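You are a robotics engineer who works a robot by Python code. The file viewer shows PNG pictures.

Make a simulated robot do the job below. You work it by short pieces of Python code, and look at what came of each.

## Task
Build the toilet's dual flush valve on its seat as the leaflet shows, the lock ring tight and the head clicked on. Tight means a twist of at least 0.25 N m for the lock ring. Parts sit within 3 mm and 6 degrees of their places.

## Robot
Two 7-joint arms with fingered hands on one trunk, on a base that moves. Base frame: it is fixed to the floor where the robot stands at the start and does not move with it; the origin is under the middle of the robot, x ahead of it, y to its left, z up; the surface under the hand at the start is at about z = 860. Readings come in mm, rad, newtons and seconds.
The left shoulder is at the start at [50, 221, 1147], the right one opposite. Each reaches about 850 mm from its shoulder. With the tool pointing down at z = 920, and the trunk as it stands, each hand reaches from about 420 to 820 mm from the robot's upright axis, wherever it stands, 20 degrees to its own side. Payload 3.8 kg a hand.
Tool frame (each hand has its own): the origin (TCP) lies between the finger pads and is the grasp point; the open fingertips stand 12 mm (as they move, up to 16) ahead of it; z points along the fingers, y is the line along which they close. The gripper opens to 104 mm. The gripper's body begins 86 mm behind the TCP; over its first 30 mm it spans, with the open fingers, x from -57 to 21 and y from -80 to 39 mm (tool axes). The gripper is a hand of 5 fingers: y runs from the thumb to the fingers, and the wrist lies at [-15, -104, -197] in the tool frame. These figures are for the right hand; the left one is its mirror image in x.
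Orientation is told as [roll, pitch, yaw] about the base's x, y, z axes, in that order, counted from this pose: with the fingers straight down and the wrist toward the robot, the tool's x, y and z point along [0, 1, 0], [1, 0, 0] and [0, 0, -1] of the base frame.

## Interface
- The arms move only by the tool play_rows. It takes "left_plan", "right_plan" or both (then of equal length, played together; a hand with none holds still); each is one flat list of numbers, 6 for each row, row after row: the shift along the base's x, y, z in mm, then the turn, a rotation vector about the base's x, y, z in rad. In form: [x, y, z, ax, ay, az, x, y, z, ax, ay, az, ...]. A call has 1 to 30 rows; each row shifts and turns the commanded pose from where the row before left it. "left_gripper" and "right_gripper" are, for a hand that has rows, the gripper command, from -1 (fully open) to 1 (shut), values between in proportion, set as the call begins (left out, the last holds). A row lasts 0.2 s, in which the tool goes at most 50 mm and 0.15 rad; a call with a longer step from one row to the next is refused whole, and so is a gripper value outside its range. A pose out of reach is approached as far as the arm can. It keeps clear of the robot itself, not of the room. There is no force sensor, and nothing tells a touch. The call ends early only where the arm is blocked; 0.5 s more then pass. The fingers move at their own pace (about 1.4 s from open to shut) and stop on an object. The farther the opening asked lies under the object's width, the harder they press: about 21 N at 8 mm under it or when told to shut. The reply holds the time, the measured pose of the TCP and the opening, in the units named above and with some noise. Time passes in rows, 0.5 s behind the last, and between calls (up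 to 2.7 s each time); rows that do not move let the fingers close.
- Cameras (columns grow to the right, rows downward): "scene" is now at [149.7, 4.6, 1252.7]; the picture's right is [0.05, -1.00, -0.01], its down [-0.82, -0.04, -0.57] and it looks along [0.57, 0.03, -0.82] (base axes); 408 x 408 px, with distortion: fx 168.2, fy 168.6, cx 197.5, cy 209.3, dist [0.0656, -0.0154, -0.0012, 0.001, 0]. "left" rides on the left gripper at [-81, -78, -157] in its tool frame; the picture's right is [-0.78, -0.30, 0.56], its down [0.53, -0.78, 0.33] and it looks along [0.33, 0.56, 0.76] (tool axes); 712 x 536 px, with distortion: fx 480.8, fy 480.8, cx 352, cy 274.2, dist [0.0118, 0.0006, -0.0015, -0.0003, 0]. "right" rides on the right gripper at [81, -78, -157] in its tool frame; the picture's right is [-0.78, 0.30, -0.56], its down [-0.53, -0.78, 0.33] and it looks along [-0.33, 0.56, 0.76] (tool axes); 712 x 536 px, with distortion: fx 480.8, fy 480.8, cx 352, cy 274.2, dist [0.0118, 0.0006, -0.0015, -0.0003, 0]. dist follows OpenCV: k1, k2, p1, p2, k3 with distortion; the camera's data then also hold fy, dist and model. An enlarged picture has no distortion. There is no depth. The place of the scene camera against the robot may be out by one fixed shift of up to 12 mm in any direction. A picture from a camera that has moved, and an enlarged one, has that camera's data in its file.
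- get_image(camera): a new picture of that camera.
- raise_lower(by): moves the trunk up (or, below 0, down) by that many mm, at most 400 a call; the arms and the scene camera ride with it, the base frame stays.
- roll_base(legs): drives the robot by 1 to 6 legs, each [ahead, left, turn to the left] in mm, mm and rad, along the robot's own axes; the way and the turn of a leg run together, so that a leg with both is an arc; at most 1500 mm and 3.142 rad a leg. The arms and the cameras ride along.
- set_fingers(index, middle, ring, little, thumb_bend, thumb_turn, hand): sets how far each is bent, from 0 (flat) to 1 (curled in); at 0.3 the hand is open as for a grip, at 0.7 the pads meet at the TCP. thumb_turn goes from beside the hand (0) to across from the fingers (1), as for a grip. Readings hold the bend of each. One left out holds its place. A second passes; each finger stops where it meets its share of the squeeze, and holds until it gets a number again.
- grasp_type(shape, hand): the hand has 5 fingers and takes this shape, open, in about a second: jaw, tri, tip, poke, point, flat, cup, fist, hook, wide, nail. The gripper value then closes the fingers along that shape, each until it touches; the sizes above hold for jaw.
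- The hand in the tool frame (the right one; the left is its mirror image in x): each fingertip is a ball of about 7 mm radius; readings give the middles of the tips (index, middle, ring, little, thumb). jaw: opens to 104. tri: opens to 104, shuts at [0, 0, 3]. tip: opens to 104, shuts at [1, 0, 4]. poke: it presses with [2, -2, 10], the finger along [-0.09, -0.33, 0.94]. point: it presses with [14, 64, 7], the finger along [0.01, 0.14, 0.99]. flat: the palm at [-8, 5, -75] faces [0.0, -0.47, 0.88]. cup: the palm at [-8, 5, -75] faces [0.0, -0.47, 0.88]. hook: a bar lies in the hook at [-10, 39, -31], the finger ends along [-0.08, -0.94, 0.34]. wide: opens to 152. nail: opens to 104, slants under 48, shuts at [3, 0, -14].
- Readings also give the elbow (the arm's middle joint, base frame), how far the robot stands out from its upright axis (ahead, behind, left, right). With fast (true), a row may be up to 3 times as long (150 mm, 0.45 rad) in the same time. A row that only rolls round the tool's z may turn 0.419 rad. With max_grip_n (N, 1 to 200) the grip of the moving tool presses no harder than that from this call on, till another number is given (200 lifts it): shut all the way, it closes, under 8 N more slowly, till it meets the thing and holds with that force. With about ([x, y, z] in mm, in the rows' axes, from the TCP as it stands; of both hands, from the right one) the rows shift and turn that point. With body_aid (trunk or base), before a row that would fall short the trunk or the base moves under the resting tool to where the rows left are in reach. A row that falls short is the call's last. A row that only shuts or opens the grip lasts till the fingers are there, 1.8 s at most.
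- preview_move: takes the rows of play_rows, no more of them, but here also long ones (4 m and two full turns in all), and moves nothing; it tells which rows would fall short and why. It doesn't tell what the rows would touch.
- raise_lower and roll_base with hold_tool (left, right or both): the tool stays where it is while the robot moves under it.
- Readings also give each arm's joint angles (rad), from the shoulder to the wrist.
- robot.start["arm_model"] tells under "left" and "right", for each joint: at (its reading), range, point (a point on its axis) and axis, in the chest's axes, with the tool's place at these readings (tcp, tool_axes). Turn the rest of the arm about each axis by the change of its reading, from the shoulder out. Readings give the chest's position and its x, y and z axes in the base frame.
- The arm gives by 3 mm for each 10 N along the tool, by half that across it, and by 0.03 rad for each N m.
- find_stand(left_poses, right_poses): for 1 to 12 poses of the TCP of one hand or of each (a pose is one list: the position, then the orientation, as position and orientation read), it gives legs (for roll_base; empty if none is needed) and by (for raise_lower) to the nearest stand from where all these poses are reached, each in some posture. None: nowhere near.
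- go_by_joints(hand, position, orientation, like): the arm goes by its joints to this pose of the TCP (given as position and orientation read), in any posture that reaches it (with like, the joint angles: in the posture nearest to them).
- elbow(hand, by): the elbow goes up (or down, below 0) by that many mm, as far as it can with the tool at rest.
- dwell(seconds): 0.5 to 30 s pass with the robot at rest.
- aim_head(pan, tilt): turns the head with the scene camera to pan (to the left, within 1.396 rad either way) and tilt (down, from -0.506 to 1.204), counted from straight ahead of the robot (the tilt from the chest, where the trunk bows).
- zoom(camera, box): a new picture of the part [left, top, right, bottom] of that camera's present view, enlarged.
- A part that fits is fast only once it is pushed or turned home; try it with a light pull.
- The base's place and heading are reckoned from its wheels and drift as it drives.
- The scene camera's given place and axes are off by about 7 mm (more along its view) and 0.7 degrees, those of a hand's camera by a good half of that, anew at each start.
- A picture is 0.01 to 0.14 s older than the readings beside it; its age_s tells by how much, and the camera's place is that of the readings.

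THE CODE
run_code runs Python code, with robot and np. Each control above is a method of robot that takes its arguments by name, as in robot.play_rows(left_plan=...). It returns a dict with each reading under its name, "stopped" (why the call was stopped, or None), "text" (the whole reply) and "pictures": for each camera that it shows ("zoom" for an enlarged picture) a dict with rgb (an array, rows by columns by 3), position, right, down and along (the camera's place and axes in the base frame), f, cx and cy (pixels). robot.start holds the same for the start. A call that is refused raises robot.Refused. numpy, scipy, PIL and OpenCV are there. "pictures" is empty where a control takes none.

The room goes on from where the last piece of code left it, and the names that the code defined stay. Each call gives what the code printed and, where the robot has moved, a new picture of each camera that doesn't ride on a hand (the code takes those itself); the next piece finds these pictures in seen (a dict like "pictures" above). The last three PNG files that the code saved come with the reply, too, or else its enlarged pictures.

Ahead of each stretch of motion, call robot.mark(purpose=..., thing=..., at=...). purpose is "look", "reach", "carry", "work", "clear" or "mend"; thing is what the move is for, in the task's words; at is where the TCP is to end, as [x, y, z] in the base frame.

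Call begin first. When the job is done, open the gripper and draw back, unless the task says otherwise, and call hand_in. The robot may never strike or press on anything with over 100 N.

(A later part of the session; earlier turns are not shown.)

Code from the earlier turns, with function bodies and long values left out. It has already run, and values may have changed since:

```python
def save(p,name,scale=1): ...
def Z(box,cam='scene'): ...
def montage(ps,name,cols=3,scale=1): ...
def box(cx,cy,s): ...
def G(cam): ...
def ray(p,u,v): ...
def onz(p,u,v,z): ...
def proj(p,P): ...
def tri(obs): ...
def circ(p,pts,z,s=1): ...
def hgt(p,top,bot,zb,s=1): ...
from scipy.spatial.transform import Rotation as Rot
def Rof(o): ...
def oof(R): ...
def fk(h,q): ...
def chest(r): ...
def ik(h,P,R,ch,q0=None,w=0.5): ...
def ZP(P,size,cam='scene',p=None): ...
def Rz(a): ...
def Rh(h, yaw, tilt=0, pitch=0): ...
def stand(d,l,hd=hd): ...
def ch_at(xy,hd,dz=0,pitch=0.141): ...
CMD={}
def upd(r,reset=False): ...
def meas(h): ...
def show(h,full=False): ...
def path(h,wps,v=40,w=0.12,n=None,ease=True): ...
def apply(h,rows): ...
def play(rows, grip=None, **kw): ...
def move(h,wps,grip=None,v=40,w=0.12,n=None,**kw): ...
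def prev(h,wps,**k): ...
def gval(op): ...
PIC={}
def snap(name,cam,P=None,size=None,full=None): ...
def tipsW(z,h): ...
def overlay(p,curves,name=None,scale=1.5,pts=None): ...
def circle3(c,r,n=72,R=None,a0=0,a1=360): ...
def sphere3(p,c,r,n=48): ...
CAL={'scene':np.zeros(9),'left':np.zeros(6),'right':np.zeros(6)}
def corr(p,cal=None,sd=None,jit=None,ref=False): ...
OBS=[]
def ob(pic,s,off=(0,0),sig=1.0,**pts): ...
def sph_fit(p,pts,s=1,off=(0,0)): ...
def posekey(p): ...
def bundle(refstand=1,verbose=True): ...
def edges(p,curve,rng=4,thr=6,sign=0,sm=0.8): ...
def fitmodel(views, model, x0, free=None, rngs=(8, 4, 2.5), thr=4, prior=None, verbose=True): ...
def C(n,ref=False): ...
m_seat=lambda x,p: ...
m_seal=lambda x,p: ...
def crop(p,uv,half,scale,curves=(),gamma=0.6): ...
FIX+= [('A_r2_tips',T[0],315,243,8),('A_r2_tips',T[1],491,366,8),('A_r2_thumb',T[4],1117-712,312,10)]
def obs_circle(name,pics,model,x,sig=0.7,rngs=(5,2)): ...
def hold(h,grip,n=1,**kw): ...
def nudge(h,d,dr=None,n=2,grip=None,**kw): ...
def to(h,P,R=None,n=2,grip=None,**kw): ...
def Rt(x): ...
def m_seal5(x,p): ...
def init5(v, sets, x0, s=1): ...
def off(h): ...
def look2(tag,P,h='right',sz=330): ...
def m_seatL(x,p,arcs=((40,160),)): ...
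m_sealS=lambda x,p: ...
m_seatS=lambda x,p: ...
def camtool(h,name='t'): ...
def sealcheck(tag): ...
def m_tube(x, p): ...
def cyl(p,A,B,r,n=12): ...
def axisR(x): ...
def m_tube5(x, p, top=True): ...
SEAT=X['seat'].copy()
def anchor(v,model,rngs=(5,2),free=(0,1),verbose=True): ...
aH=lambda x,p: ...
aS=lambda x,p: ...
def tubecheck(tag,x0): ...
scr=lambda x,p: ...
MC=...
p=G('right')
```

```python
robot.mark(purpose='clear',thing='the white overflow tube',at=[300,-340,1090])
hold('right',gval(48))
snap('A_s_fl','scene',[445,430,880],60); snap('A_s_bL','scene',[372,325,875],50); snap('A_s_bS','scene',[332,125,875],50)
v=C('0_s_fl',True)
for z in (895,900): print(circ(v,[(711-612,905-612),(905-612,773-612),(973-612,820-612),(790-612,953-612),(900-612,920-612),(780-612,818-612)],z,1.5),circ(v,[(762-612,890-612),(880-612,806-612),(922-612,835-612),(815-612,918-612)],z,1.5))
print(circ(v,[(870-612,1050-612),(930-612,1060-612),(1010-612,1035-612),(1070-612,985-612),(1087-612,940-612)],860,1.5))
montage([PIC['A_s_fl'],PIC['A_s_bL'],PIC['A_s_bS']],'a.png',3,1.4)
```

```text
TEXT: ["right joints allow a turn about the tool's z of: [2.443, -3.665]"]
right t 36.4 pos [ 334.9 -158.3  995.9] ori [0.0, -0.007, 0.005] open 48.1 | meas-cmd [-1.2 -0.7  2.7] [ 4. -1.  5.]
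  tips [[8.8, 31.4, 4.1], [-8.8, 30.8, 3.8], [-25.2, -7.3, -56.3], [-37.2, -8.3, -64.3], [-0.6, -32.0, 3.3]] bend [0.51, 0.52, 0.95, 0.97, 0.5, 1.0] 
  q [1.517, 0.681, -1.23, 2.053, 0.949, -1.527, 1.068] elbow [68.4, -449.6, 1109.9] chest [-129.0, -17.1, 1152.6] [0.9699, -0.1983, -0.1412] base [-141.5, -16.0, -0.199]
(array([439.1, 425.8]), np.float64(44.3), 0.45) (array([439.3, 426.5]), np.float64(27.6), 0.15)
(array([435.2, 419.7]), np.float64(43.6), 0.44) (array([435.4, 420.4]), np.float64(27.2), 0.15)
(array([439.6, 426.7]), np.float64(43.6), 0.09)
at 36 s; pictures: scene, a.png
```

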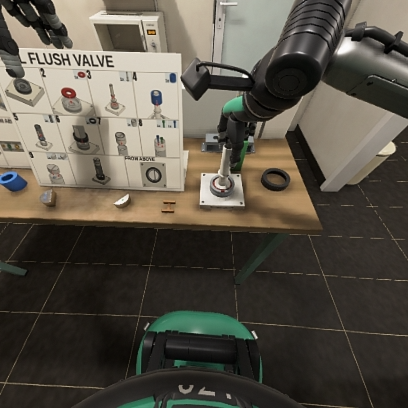

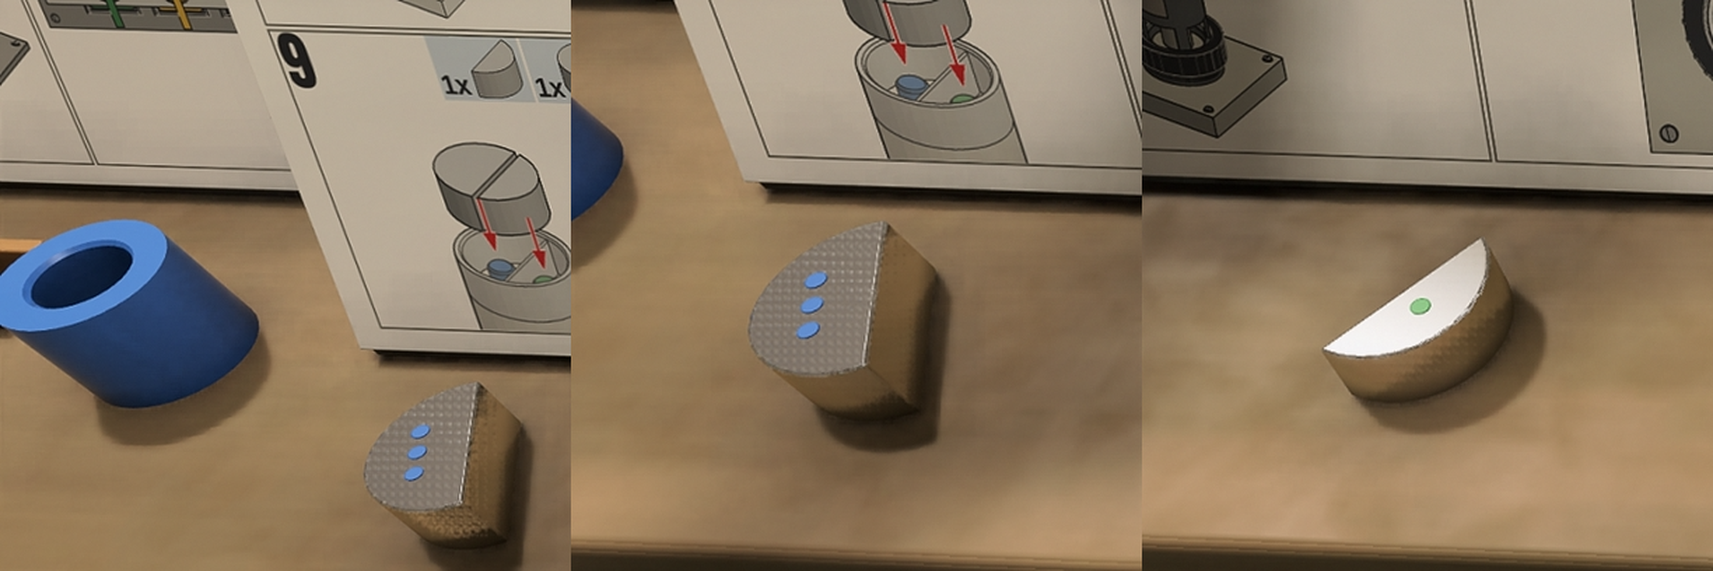

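```python
robot.mark(purpose='reach',thing='the blue float',at=[439,426,890])
upd(robot.grasp_type(shape='tri',hand='left'))
CMD['left']=meas('left')
wl=[([400,330,1050],Rh('left',0.0)),([430,420,960],Rh('left',0.1)),([438,426,930],Rh('left',0.1))]
wr=[([335,-157,1045],None),([320,-230,1085],Rh('right',-0.1)),([300,-340,1095],Rh('right',-0.2))]
prev('left',wl); 
rl=path('left',wl); rr=path('right',wr,n=len(rl))
play({'left':rl,'right':rr},{'left':gval(66)}); show('left',True); show('right')
p=G('left'); snap('A_l2_full','left',full=p); save(p,'a.png',1.5)
a=snap('A_l2_fl','left',[439.4,426.4,885],260,p)
T=tipsW(a,'left')
b=snap('A_l2_tips','left',(T[0]+T[1])/2,120,p); c=snap('A_l2_thumb','left',T[4],120,p)
ims=[overlay(corr(a),[circle3([439.4,426.4,895],22),circle3([439.4,426.4,895],13.8)],scale=1)]
for nm,ts in (('A_l2_tips',T[:2]),('A_l2_thumb',T[4:])):
    cc=C(nm); ims.append(overlay(dict(cc,rgb=(255*(cc['rgb']/255.)**0.6).astype(np.uint8)),[sphere3(cc,t,7) for t in ts],scale=1))
ims.append(overlay(snap('A_s4_tube','scene',[334,-154,950],68),[],scale=1.3))
montage(ims,'b.png',2); print(camtool('left','A_l2_fl'))
```

```text
every row is in reach
left fingertips at the last pose, as now bent (base frame): [[497.0, 423.0, 927.0], [497.0, 441.0, 926.0], [429.0, 451.0, 982.0], [426.0, 463.0, 987.0], [380.0, 421.0, 928.0]]
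TEXT: ["left joints allow a turn about the tool's z of: [1.92, -2.793]", "right joints allow a turn about the tool's z of: [2.443, -2.793]"]
left t 40.3 pos [438.5 423.9 931. ] ori [0.004, 0.002, 0.095] open 65.5 | meas-cmd [ 0.5 -2.1  1. ] [ 4.  2. -5.]
  tips [[-9.2, 40.6, 4.4], [8.6, 40.3, 4.0], [24.7, -6.2, -55.7], [36.2, -8.2, -62.7], [0.3, -41.3, 2.5]] bend [0.44, 0.45, 0.95, 0.96, 0.45, 0.99] 
  q [0.866, 1.728, -0.869, 1.731, 1.389, -0.819, 0.463] elbow [9.9, 477.2, 1177.8] chest [-128.4, -17.8, 1150.6] [0.9698, -0.1982, -0.1418] base [-141.5, -16.0, -0.199]
right t 40.3 pos [ 300.6 -338.5 1095.7] ori [0.005, -0.001, -0.198] open 48.2 | meas-cmd [0.6 1.5 0.7] [ 5. -2.  2.]
[ -81.66  -79.18 -157.67]
at 40 s; pictures: scene, a.png, b.png
```

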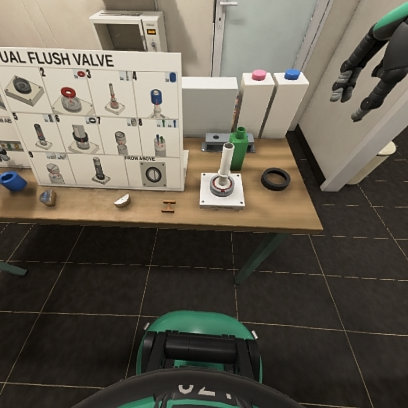

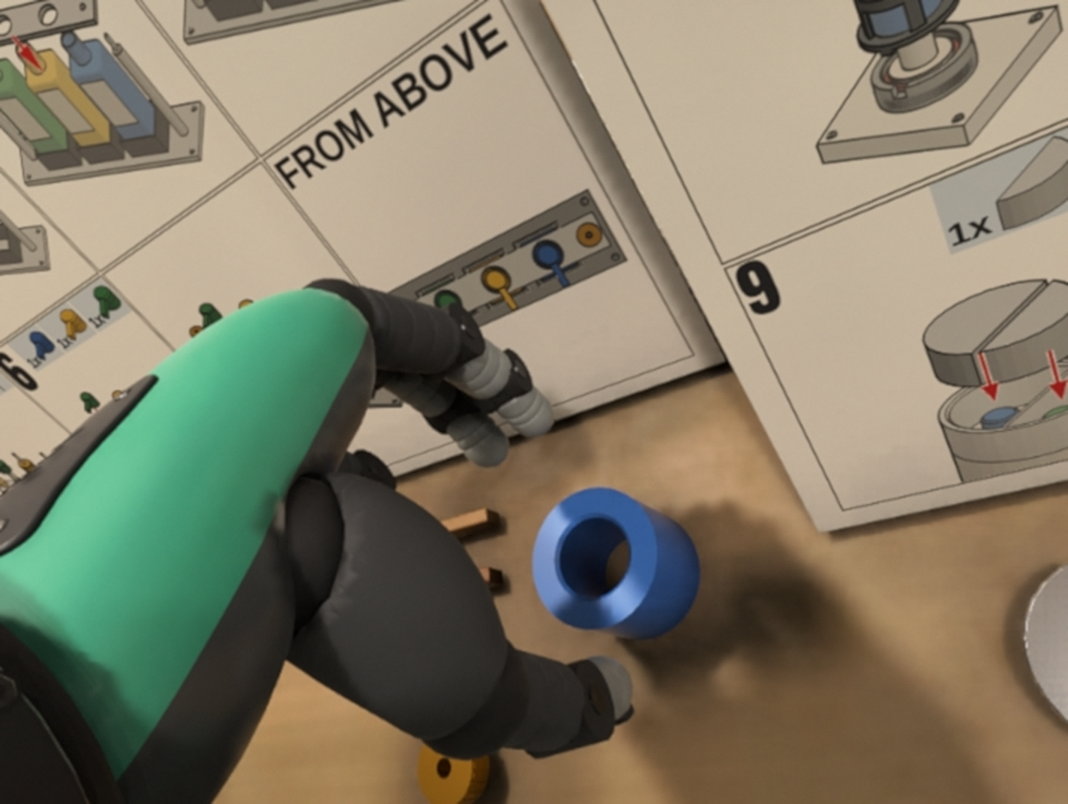

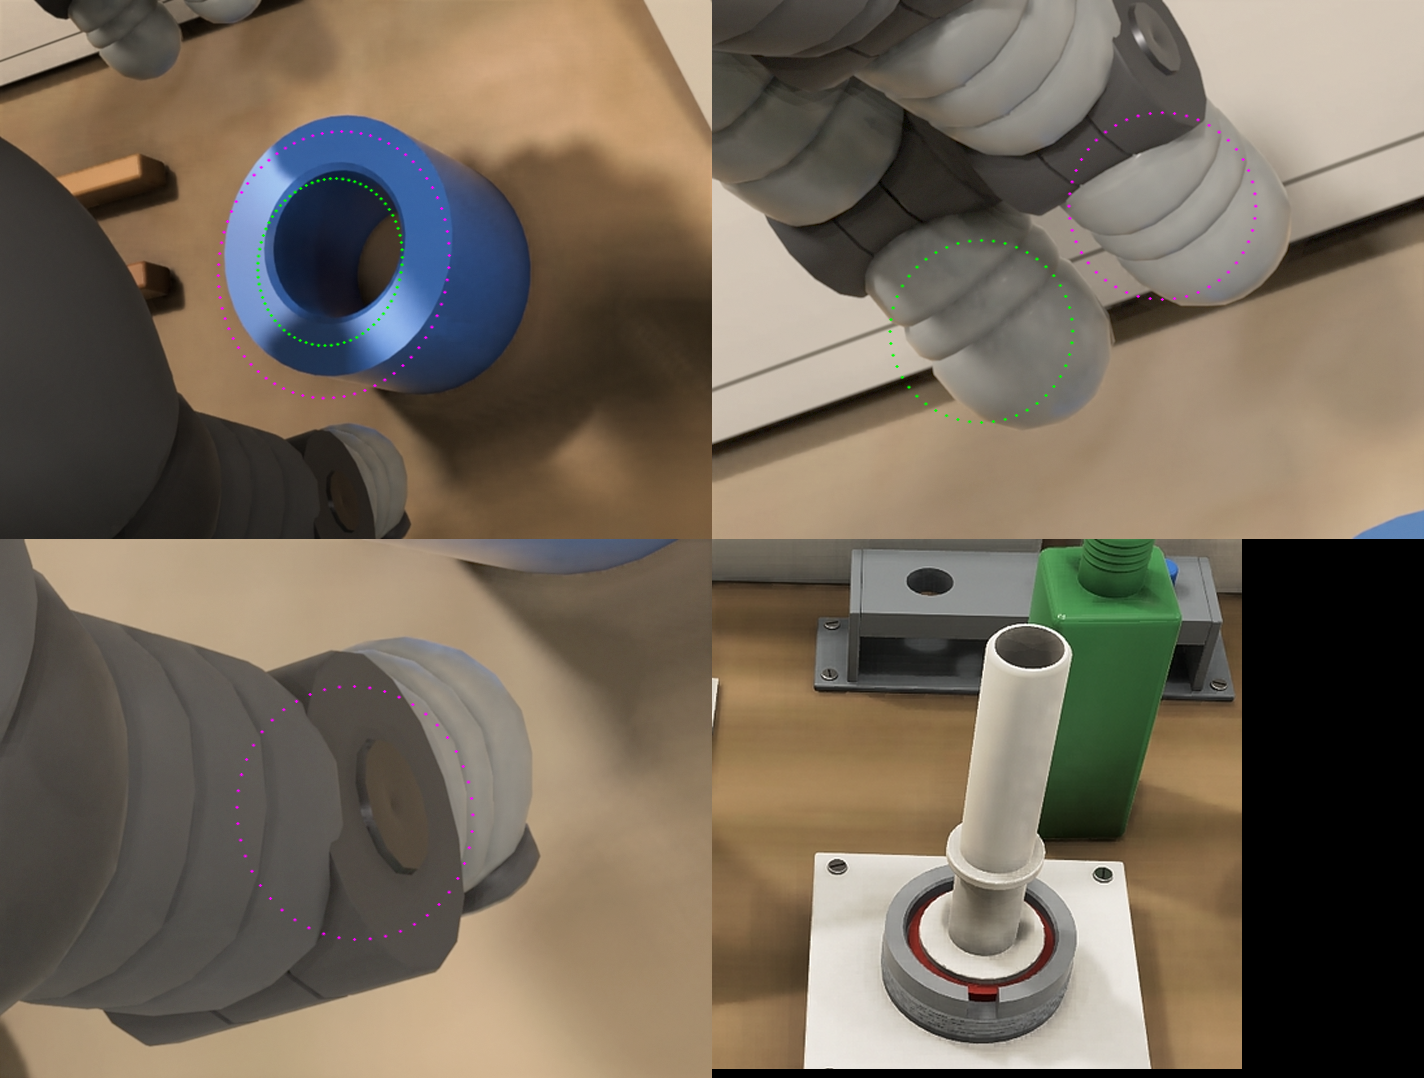

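```python
MOUNT={'right':np.array([81.1,-77.9,-157.1]),'left':np.array([-81.1,-77.9,-157.1])}
for h in MC:
    U,_,V=np.linalg.svd(MC[h]); MC[h]=U@V
MC['right']=Rot.from_rotvec([-0.0003,-0.0012,-0.0003]).as_matrix()@MC['right']; MC['left']=Rot.from_rotvec([-0.0003,0.0012,0.0003]).as_matrix()@MC['left']
def toolFromCam(p):
    h=p['cam']; M=np.array([p['right'],p['down'],p['along']]).T; R=M@MC[h].T
    U,_,V=np.linalg.svd(R); R=U@V
    return np.array(p['position'])-R@MOUNT[h],R
def tipsC(name):
    p=PIC[name]; P,R=toolFromCam(p); return p['tips'][p['cam']]@R.T+P
F=list(FIX); FIX.clear()
for (n,_,u,v,s),i in zip(F,(0,1,4,4,0,1,4)):
    FIX.append((n,tipsC(n)[i] if PIC[n]['cam']!='scene' else _,u,v,s if PIC[n]['cam']!='scene' else 3))
T=tipsC('A_l2_tips')
FIX+=[('A_l2_tips',T[0],1201-712,215,8),('A_l2_tips',T[1],1023-712,340,8),('A_l2_thumb',T[4],409,770-539,10)]
def m_float(x,p):
    o=np.array(p['position']); az=np.degrees(np.arctan2(o[1]-x[1],o[0]-x[0]))
    return [circle3(x[:3],x[3],48),circle3(x[:3],x[4],36),circle3([x[0],x[1],x[5]],x[3],24,a0=az-70,a1=az+70)]
v=C('A_l2_fl')
xf0=fitmodel([C('0_s_fl',True),C('A_s_fl')],m_float,[439.4,426.4,895,22,13.8,860],rngs=(5,3,2))
OBS.append(('A_l2_fl','float0',338,243,2.0))
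for n in ('0_s_fl','A_s_fl'):
    vv=C(n,True); xx=fitmodel([vv],m_float,xf0,free=[0,1],rngs=(3,2),verbose=False); u=proj(vv,xx[:3])[0]; OBS.append((n,'float0',u[0],u[1],1.0))
ob('A_l_bS',1,(0,539),bSdot=(319,702)); ob('0_s_bS',1.5,(612,0),bSdot=(923,305)); ob('A_s_bS',1.4,(1142,0),bSdot=(1421,306))
import inspect
src=inspect.getsource(bundle) if False else None
X=bundle()
v=C('A_l2_fl')
xf=fitmodel([v],m_float,[*X['float0'],xf0[3],xf0[4],X['float0'][2]-35],free=[0,1,2,5],rngs=(8,4,2))
overlay(v,m_float(xf,v),'a.png',1.3);
P,R=toolFromCam(PIC['A_l2_fl']); print('float top in tool',R.T@(xf[:3]-P),P)
```

```text
fit [440.72 428.34 893.42  22.48  13.94 859.43] n 201 med 0.21
scene [ 4.41 -4.92 12.42  4.34 -3.59 -9.76  5.63  4.12 -1.29] +- [1.2 3.3 2.9 2.1 1.9 1.3 1.4 1.5 4.2]
left [-2.11  0.5  -6.88  3.55 -1.02  1.78] +- [0.9 0.9 1.8 3.8 3.6 3.5]
right [-2.47 -2.88 -1.99 -1.3  -1.5  -3.3 ] +- [0.5 0.7 1.1 2.6 2.1 1.3]
{0: array([ 0.52, -1.62,  1.24]), 1: array([0., 0., 0.])}
Bl [ 525.1  -278.44  907.76] +- [1.1 0.8 1.4]
Gr [ 532.31 -238.94  907.68] +- [0.9 0.7 1.1]
K1 [ 570.12 -140.89  864.16] +- [1.1 0.7 1.1]
K2 [ 532.55 -133.96  864.19] +- [1.  0.7 1.1]
K3 [ 499.49 -307.11  864.17] +- [1.1 0.9 1.1]
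K4 [ 537.21 -314.9   864.17] +- [1.2 0.9 1.1]
P1 [ 393.73 -114.31  879.88] +- [0.9 0.6 1.3]
P2 [ 374.68 -214.77  879.88] +- [0.9 0.8 1.3]
P3 [ 274.28 -195.45  879.88] +- [0.7 0.8 1.3]
P4 [293.49 -95.11 879.89] +- [0.7 0.6 1.3]
T [ 543.72 -179.78 1017.36] +- [0.8 0.6 1. ]
bSdot [331.68 119.13 878.37] +- [1.  0.7 2.1]
float0 [441.24 426.54 893.84] +- [1.2 1.3 2.2]
seal0 [296.14  -3.23 873.46] +- [0.6 0.6 1.1]
seat [ 333.93 -154.85  901.09] +- [0.8 0.7 1.3]
rms 0.5767743353664371
  big ('A_r_full', 'T') [2.89 0.95]
  big ('0_r_full', 'T') [-2.01 -0.29]
  big ('0_r_full', 'Gr') [1.83 0.8 ]
fit [441.92 426.96 894.78  22.48  13.94 860.91] n 105 med 0.13
float top in tool [ 3.63  4.82 36.68] [437.52 422.83 931.45]
at 40 s; pictures: a.png
```

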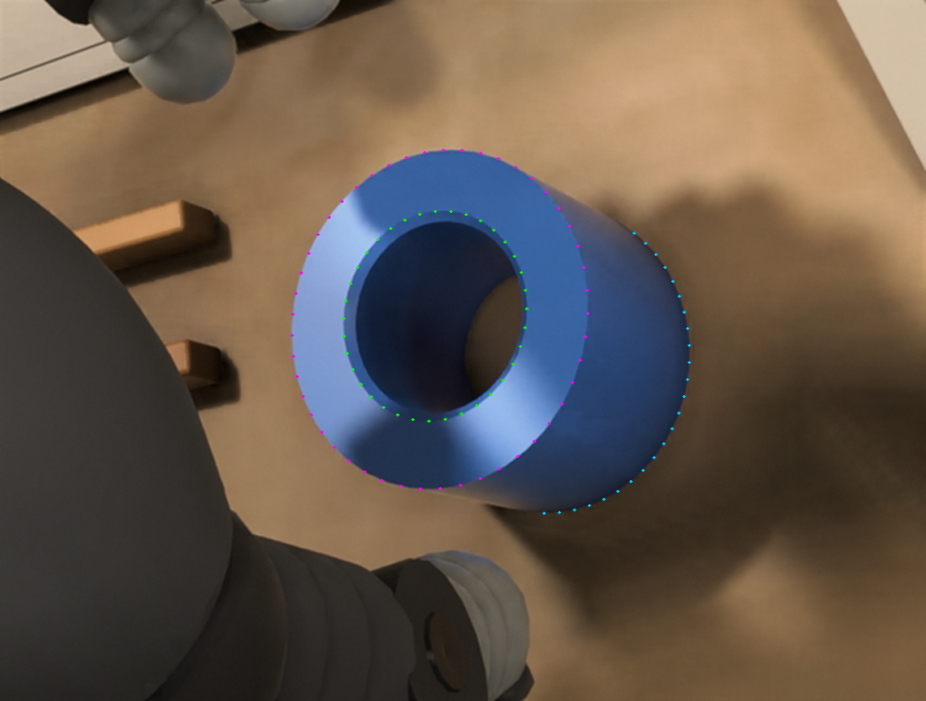

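```python
SEAT=X['seat'].copy()
nudge('left',[3.2,3.9,-42],n=4,grip=gval(60))
hold('left',gval(30),max_grip_n=12)
a=snap('t','left',meas('left')[0],300); save(a,'a.png',1.0)
robot.mark(purpose='carry',thing='the blue float',at=[334,-155,968])
w=[([435,425,925],None),([385,300,1010],Rh('left',-0.1)),([335,20,1062],Rh('left',-0.4)),([333.5,-152,1058],Rh('left',-0.55))]
prev('left',w)
```

```text
TEXT: ["left joints allow a turn about the tool's z of: [1.745, -2.793]"]
left t 41.6 pos [440.6 431.1 886.4] ori [0.002, 0.002, 0.095] open 59.9 | meas-cmd [-0.6  1.2 -1.6] [ 2.  2. -5.]
TEXT: ["left joints allow a turn about the tool's z of: [1.745, -2.793]"]
left t 43.0 pos [441.1 431.  886.3] ori [0.002, 0.002, 0.095] open 38.7 | meas-cmd [-0.1  1.1 -1.7] [ 2.  2. -5.]
  tips [[-9.6, 25.2, 4.0], [8.6, 25.0, 2.5], [25.2, -7.3, -60.0], [35.3, -6.9, -66.1], [0.4, -27.8, 2.7]] bend [0.55, 0.57, 0.98, 0.99, 0.54, 1.0] 
  q [0.817, 1.684, -0.923, 1.682, 1.344, -0.719, 0.475] elbow [19.5, 477.3, 1164.4] chest [-128.2, -17.8, 1150.6] [0.9698, -0.1983, -0.142] base [-141.5, -16.0, -0.199]
every row is in reach
left fingertips at the last pose, as now bent (base frame): [[352.0, -173.0, 1054.0], [360.0, -157.0, 1055.0], [342.0, -127.0, 1118.0], [347.0, -117.0, 1124.0], [311.0, -137.0, 1055.0]]
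at 43 s; pictures: scene, a.png
```

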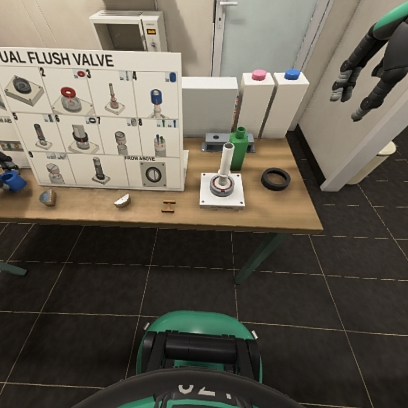

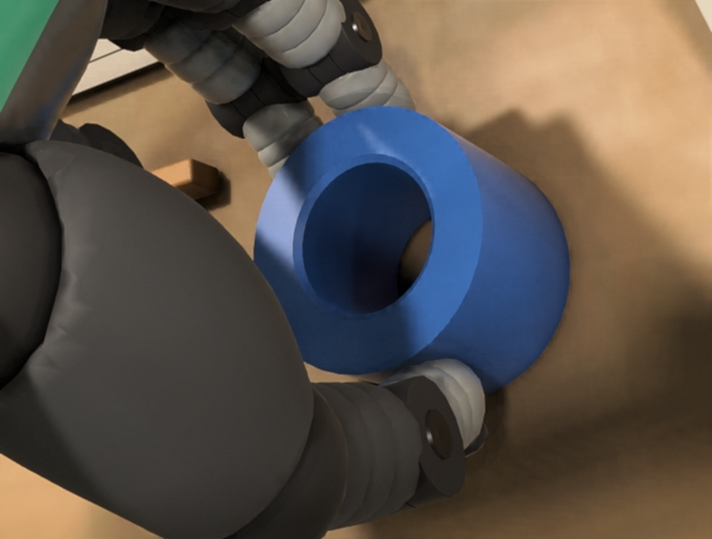

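```python
w=[([435,425,925],None),([385,300,1010],Rh('left',-0.1)),([335,20,1060],Rh('left',-0.35)),([333,-154,1052],Rh('left',-0.45))]
rl=path('left',w); rr=path('right',[([270,-440,1100],Rh('right',-0.35))],n=8)
play({'left':rl,'right':rr}); show('left',True); show('right')
vh,vs=look2('fl1',[334,-155,985],'left',sz=420)
def m_fl5(x,p,R_=22.4):
    R=axisR(x[3:5]); a=R[:,2]; c=x[:3]; o=np.array(p['position']); az=np.degrees(np.arctan2(o[1]-x[1],o[0]-x[0]))
    return [circle3(c,R_,48,R),circle3(c,13.9,36,R),circle3(c-a*33.9,R_,24,R,a0=az-75,a1=az+75)]+cyl(p,c-a*4,c-a*30,R_,8)
P,R=meas('left'); x0=np.r_[P+R@[0,1,-7.7],0,0]
xtube=np.r_[SEAT[:2]+[0.4,-0.5],899.6,0,0]
vs=corr(snap('fl1_s','scene',[334,-155,985],76))
montage([overlay(vh,m_fl5(x0,vh)+m_tube5(xtube,vh),scale=1.3),overlay(vs,m_fl5(x0,vs)+m_tube5(xtube,vs),scale=1.7)],'a.png',2)
```

```text
TEXT: ["left joints allow a turn about the tool's z of: [2.443, -2.094]", "right joints allow a turn about the tool's z of: [2.269, -2.094]"]
left t 47.3 pos [ 334.2 -153.9 1054.4] ori [0.001, 0.001, -0.45] open 37.8 | meas-cmd [1.2 0.1 2.4] [ 1.  0. -0.]
  tips [[-9.6, 25.2, 4.0], [9.2, 23.7, 2.1], [24.7, -5.7, -64.4], [37.4, -5.6, -69.9], [0.4, -27.8, 2.7]] bend [0.55, 0.57, 1.0, 1.0, 0.55, 1.0] 
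  q [1.492, 0.305, -1.045, 1.845, 0.864, -1.765, 0.997] elbow [241.5, 195.5, 1098.3] chest [-128.3, -17.9, 1150.7] [0.9699, -0.1982, -0.1418] base [-141.5, -16.0, -0.199]
right t 47.3 pos [ 268.8 -437.7 1102.3] ori [0.002, -0.002, -0.344] open 48.2 | meas-cmd [-1.2  2.3  2.3] [ 1. -3.  6.]
at 47 s; pictures: scene, a.png
```

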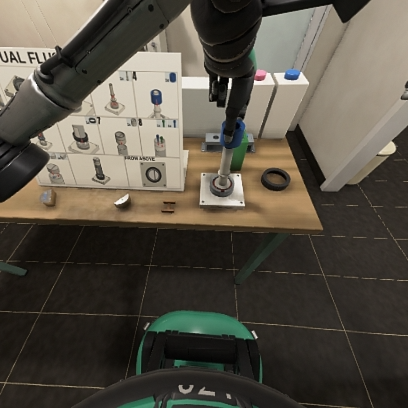

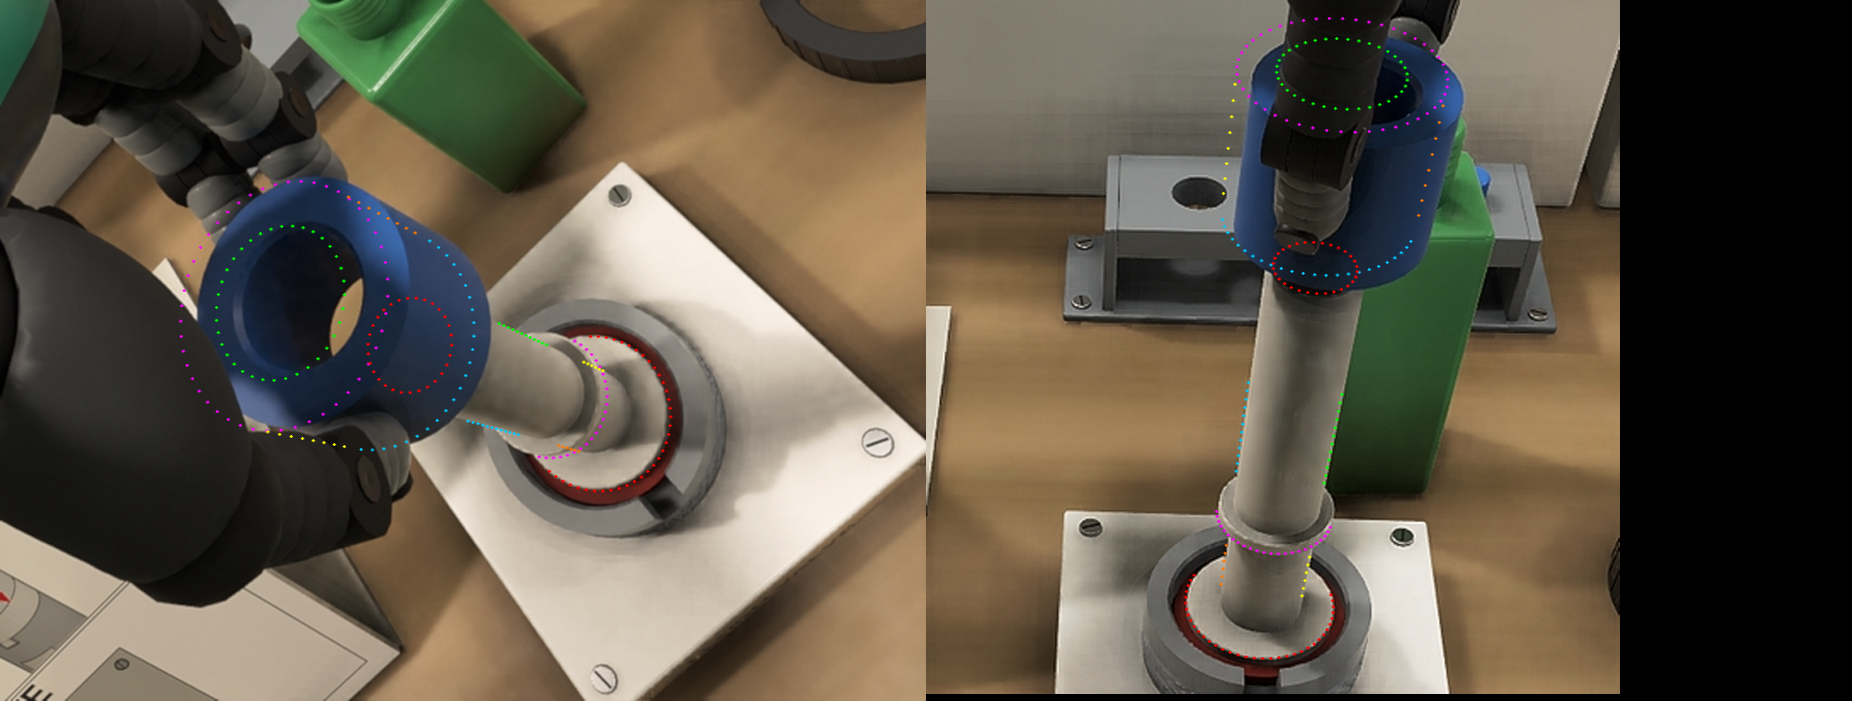

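```python
ob('fl1_h',1.3,P2=(619,194),P3=(877,442),P4=(603,678))
X=bundle(verbose=False); SEAT=X['seat'].copy(); print(CAL['left'],SEAT)
aL=lambda x,p:m_seatL(x,p,((100,158),(182,330)))
def flcheck(tag,x0,take=True,showtube=True):
    if take: snap(tag+'_h','left',[334,-155,985],420); snap(tag+'_s','scene',[334,-155,975],76)
    vh=anchor(C(tag+'_h'),aL); vs=anchor(C(tag+'_s'),lambda x,p:m_seatL(x,p,((60,150),(195,280))))
    x=fitmodel([vh,vs],m_fl5,x0,rngs=(8,4,2))
    a=axisR(x[3:5])[:,2]; print('float bottom - tube top',x[:3]-a*33.9-TUBETOP,'tilt deg',np.degrees(x[3:5]))
    montage([overlay(vh,m_fl5(x,vh)+m_tube5(xtube,vh),scale=1.3),overlay(vs,m_fl5(x,vs)+m_tube5(xtube,vs),scale=1.7)],'a.png',2)
    return x
v1=anchor(C('A_s4_tube'),aS); v2=anchor(C('fl1_h'),aL)
xtube=fitmodel([v1,v2],lambda x,p:m_tube5(x,p,p['cam']=='scene'),xtube,rngs=(4,2)); TUBETOP=xtube[:3]+axisR(xtube[3:5])[:,2]*115.3; print('tube top',TUBETOP,np.degrees(xtube[3:]))
xfl=flcheck('fl1',x0+[0,-3,-2,0,0],False)
```

```text
[-2.2   0.35 -7.18  2.66  0.04  1.32] [ 334.07 -154.76  901.27]
anchor A_s4_tube [-0.03 -0.17  0.  ]
anchor fl1_h [0.56 0.23 0.  ]
fit [ 334.42 -155.47  899.7    -0.     -0.  ] n 187 med 0.21
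tube top [ 334.   -155.43 1015.  ] [-0.02 -0.21]
anchor fl1_h [0.56 0.23 0.  ]
anchor fl1_s [ 0.01 -0.1   0.  ]
fit [ 332.53 -157.23 1060.29    0.01   -0.01] n 161 med 0.34
float bottom - tube top [-1.29 -1.47 11.38] tilt deg [ 0.55 -0.3 ]
at 47 s; pictures: a.png
```

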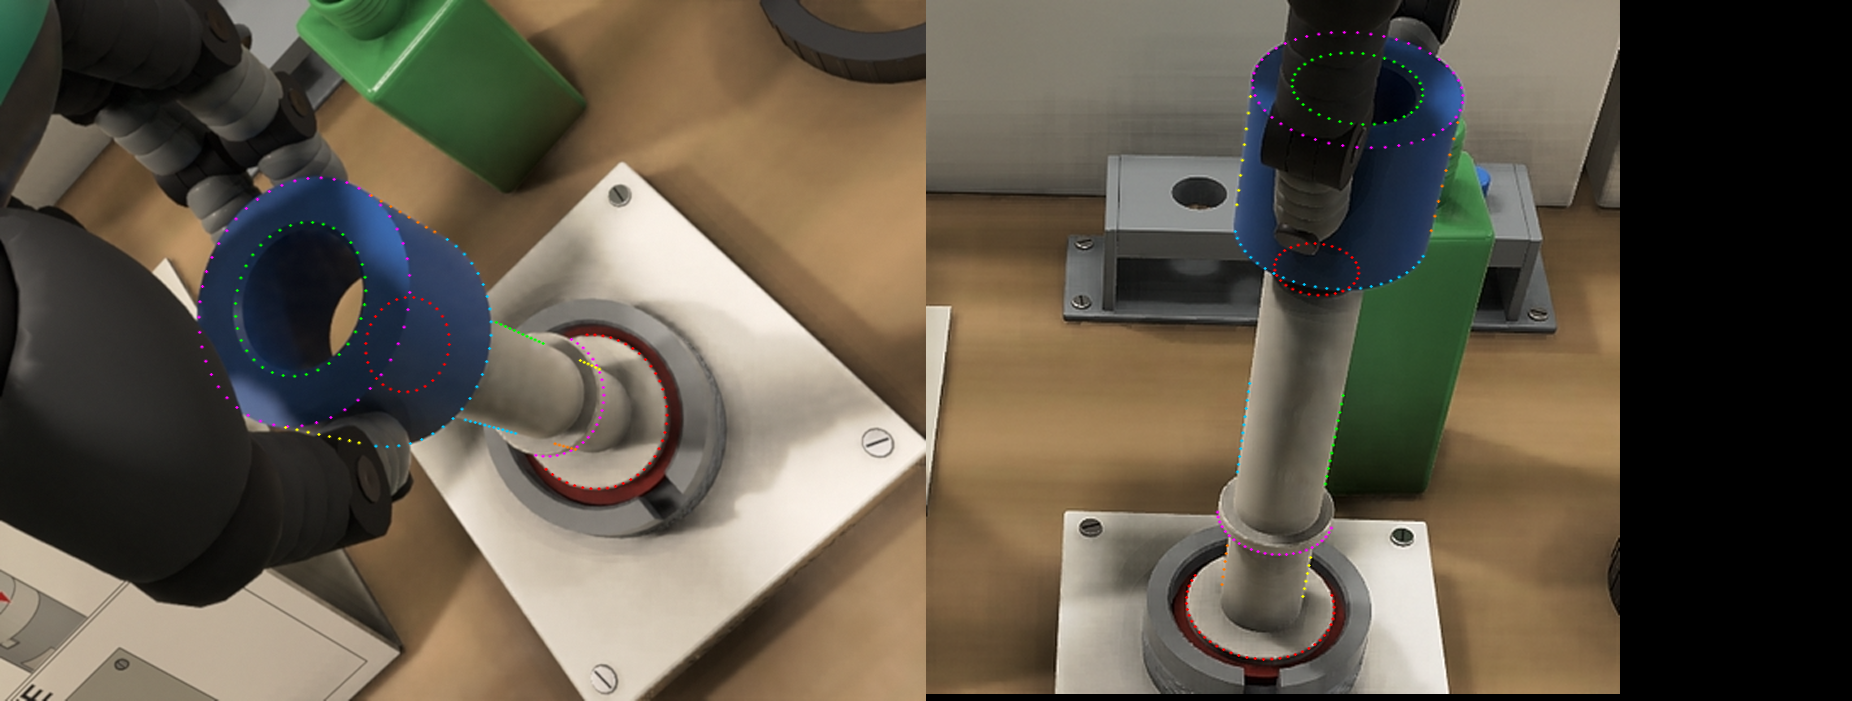

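```python
nudge('left',[1.3,1.5,-8.5],n=3)
xfl=flcheck('fl2',xfl+[1.3,1.5,-9,0,0])
```

```text
TEXT: ["left joints allow a turn about the tool's z of: [2.618, -2.094]"]
left t 48.2 pos [ 335.1 -150.9 1043.3] ori [0.0, 0.0, -0.45] open 37.8 | meas-cmd [ 0.8  1.6 -0.2] [-0.  0.  0.]
anchor fl2_h [-0.02  0.72  0.  ]
anchor fl2_s [ 0.13 -0.02  0.  ]
fit [ 333.83 -154.47 1049.93    0.01   -0.01] n 139 med 0.5
float bottom - tube top [0.24 1.24 1.04] tilt deg [ 0.47 -0.7 ]
at 48 s; pictures: scene, a.png
```

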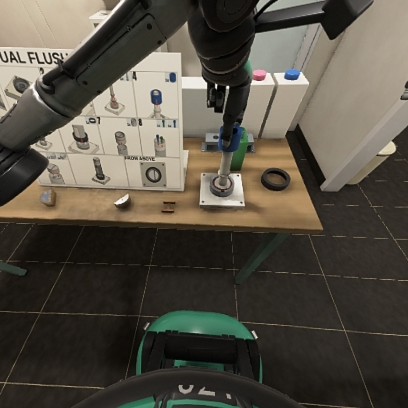

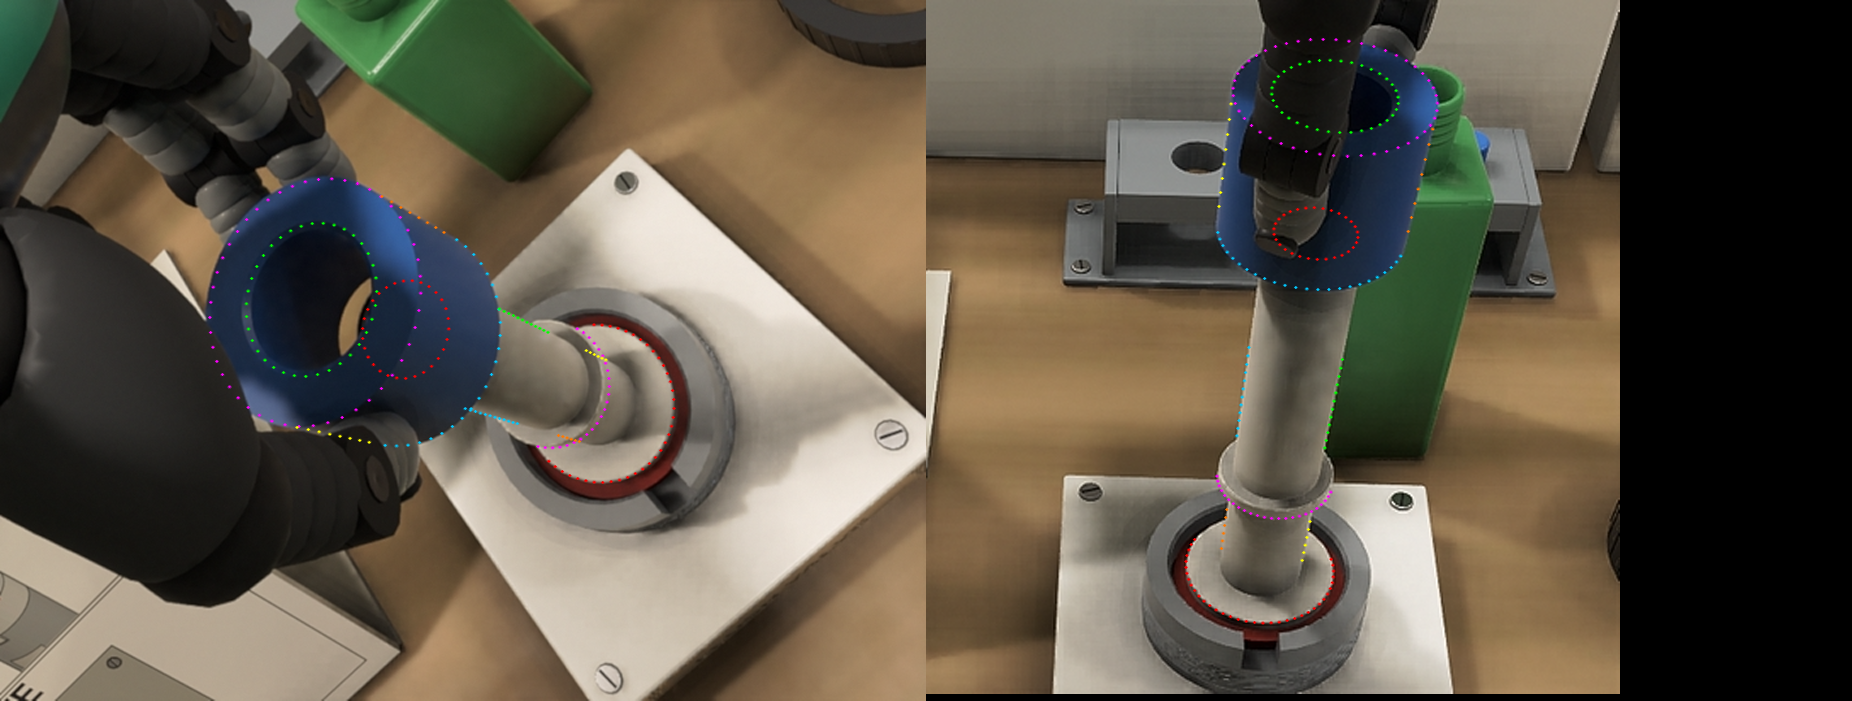

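```python
play({'left':[[-0.2,-1.0,-0.5,0,0,0],[0,0,-3,0,0,0],[0,0,-5,0,0,0],[0,0,-8,0,0,0],[0,0,-8,0,0,0]]}); show('left',True)
xfl=flcheck('fl3',xfl+[-0.2,-1,-24.5,0,0])
```

```text
TEXT: ["left joints allow a turn about the tool's z of: [2.618, -2.269]"]
left t 49.7 pos [ 333.5 -151.8 1019.9] ori [0.0, 0.0, -0.45] open 37.8 | meas-cmd [-0.6  1.7  0.9] [-0.  0.  0.]
  tips [[-9.6, 25.2, 4.0], [9.2, 23.7, 2.1], [24.7, -5.7, -64.4], [37.4, -5.6, -69.9], [0.4, -27.8, 2.7]] bend [0.55, 0.57, 1.0, 1.0, 0.55, 1.0] 
  q [1.428, 0.339, -1.082, 1.883, 0.813, -1.717, 1.012] elbow [240.4, 206.7, 1078.8] chest [-128.2, -17.9, 1150.7] [0.9698, -0.1983, -0.1418] base [-141.5, -16.0, -0.199]
anchor fl3_h [0.08 0.35 0.  ]
anchor fl3_s [-0.01 -0.1   0.  ]
fit [ 332.54 -154.97 1027.23    0.01   -0.01] n 157 med 0.55
float bottom - tube top [ -1.23   0.68 -21.67] tilt deg [ 0.36 -0.4 ]
at 50 s; pictures: scene, a.png
```

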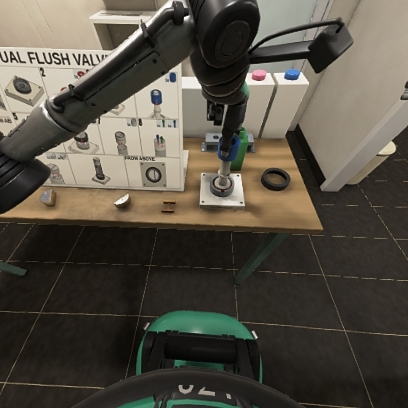

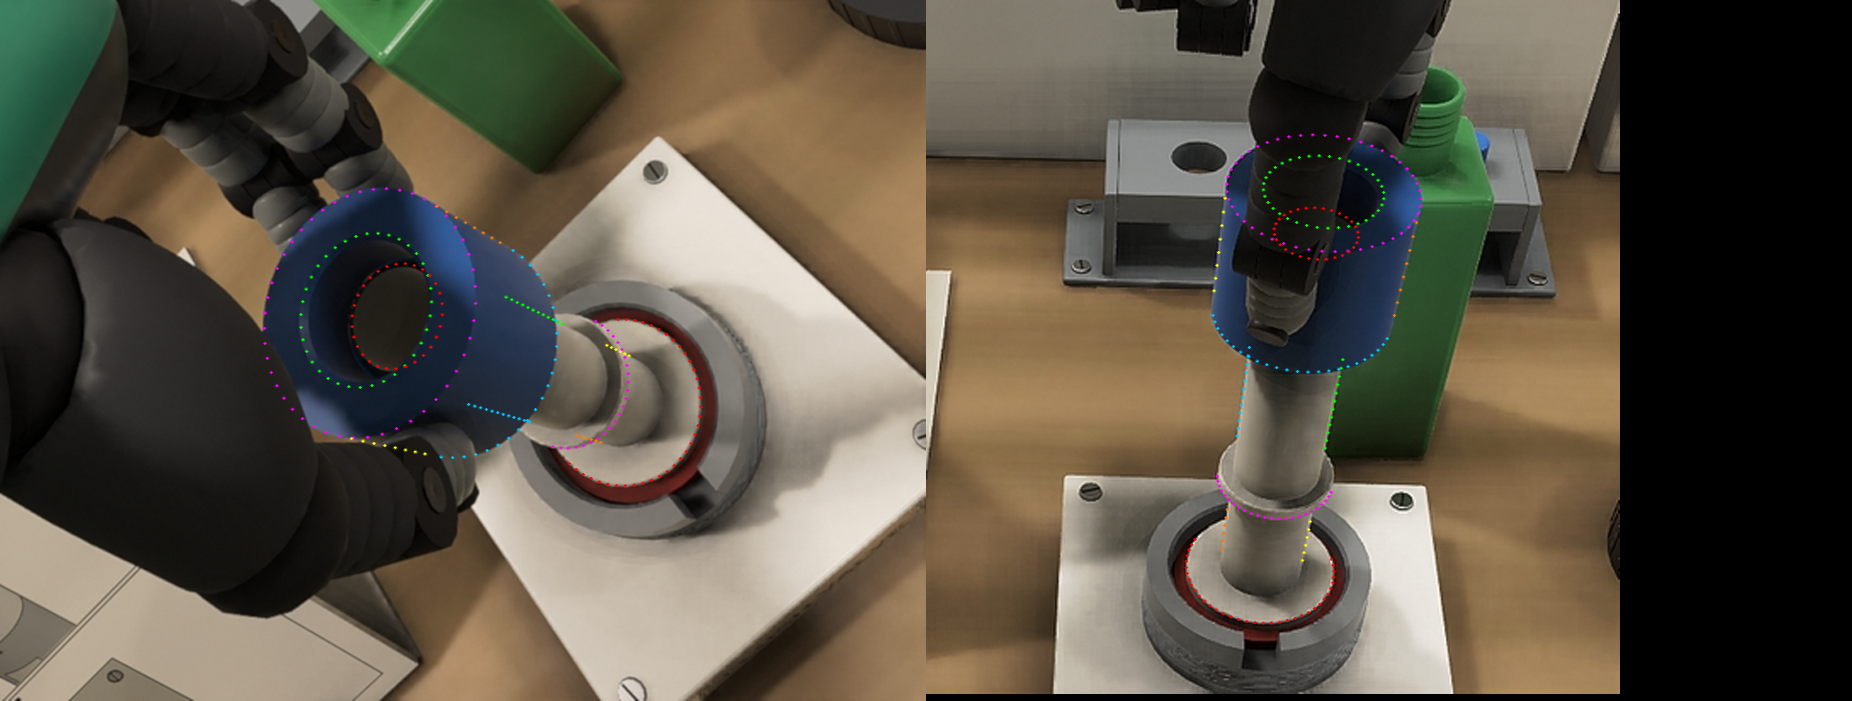

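```python
play({'left':[[1.0,-0.5,-10,0,0,0],[0.2,0,-16,0,0,0],[0,0,-14,0,0,0],[0,0,-9,0,0,0],[0,0,-4,0,0,0]]}); show('left',True)
xfl=flcheck('fl4',xfl+[1.2,-0.5,-53,0,0])
```

```text
TEXT: ["left joints allow a turn about the tool's z of: [2.793, -2.443]"]
left t 51.1 pos [ 334.6 -152.6  966.8] ori [0.0, 0.0, -0.45] open 37.3 | meas-cmd [-0.7  1.4  0.8] [-0.  0.  0.]
  tips [[-9.6, 25.2, 4.0], [9.0, 25.1, 3.8], [24.8, -4.9, -65.8], [37.4, -5.6, -69.9], [0.4, -27.2, 2.8]] bend [0.55, 0.56, 1.0, 1.0, 0.55, 1.0] 
  q [1.335, 0.365, -1.147, 1.897, 0.723, -1.635, 1.03] elbow [232.7, 212.2, 1052.1] chest [-128.2, -17.9, 1150.7] [0.9699, -0.1982, -0.1418] base [-141.5, -16.0, -0.199]
anchor fl4_h [ 0.44 -0.76  0.  ]
anchor fl4_s [ 0.01 -0.09  0.  ]
fit [ 333.79 -157.18  973.79    0.01    0.  ] n 135 med 0.3
float bottom - tube top [ -0.27  -1.55 -75.12] tilt deg [0.33 0.1 ]
at 51 s; pictures: scene, a.png
```

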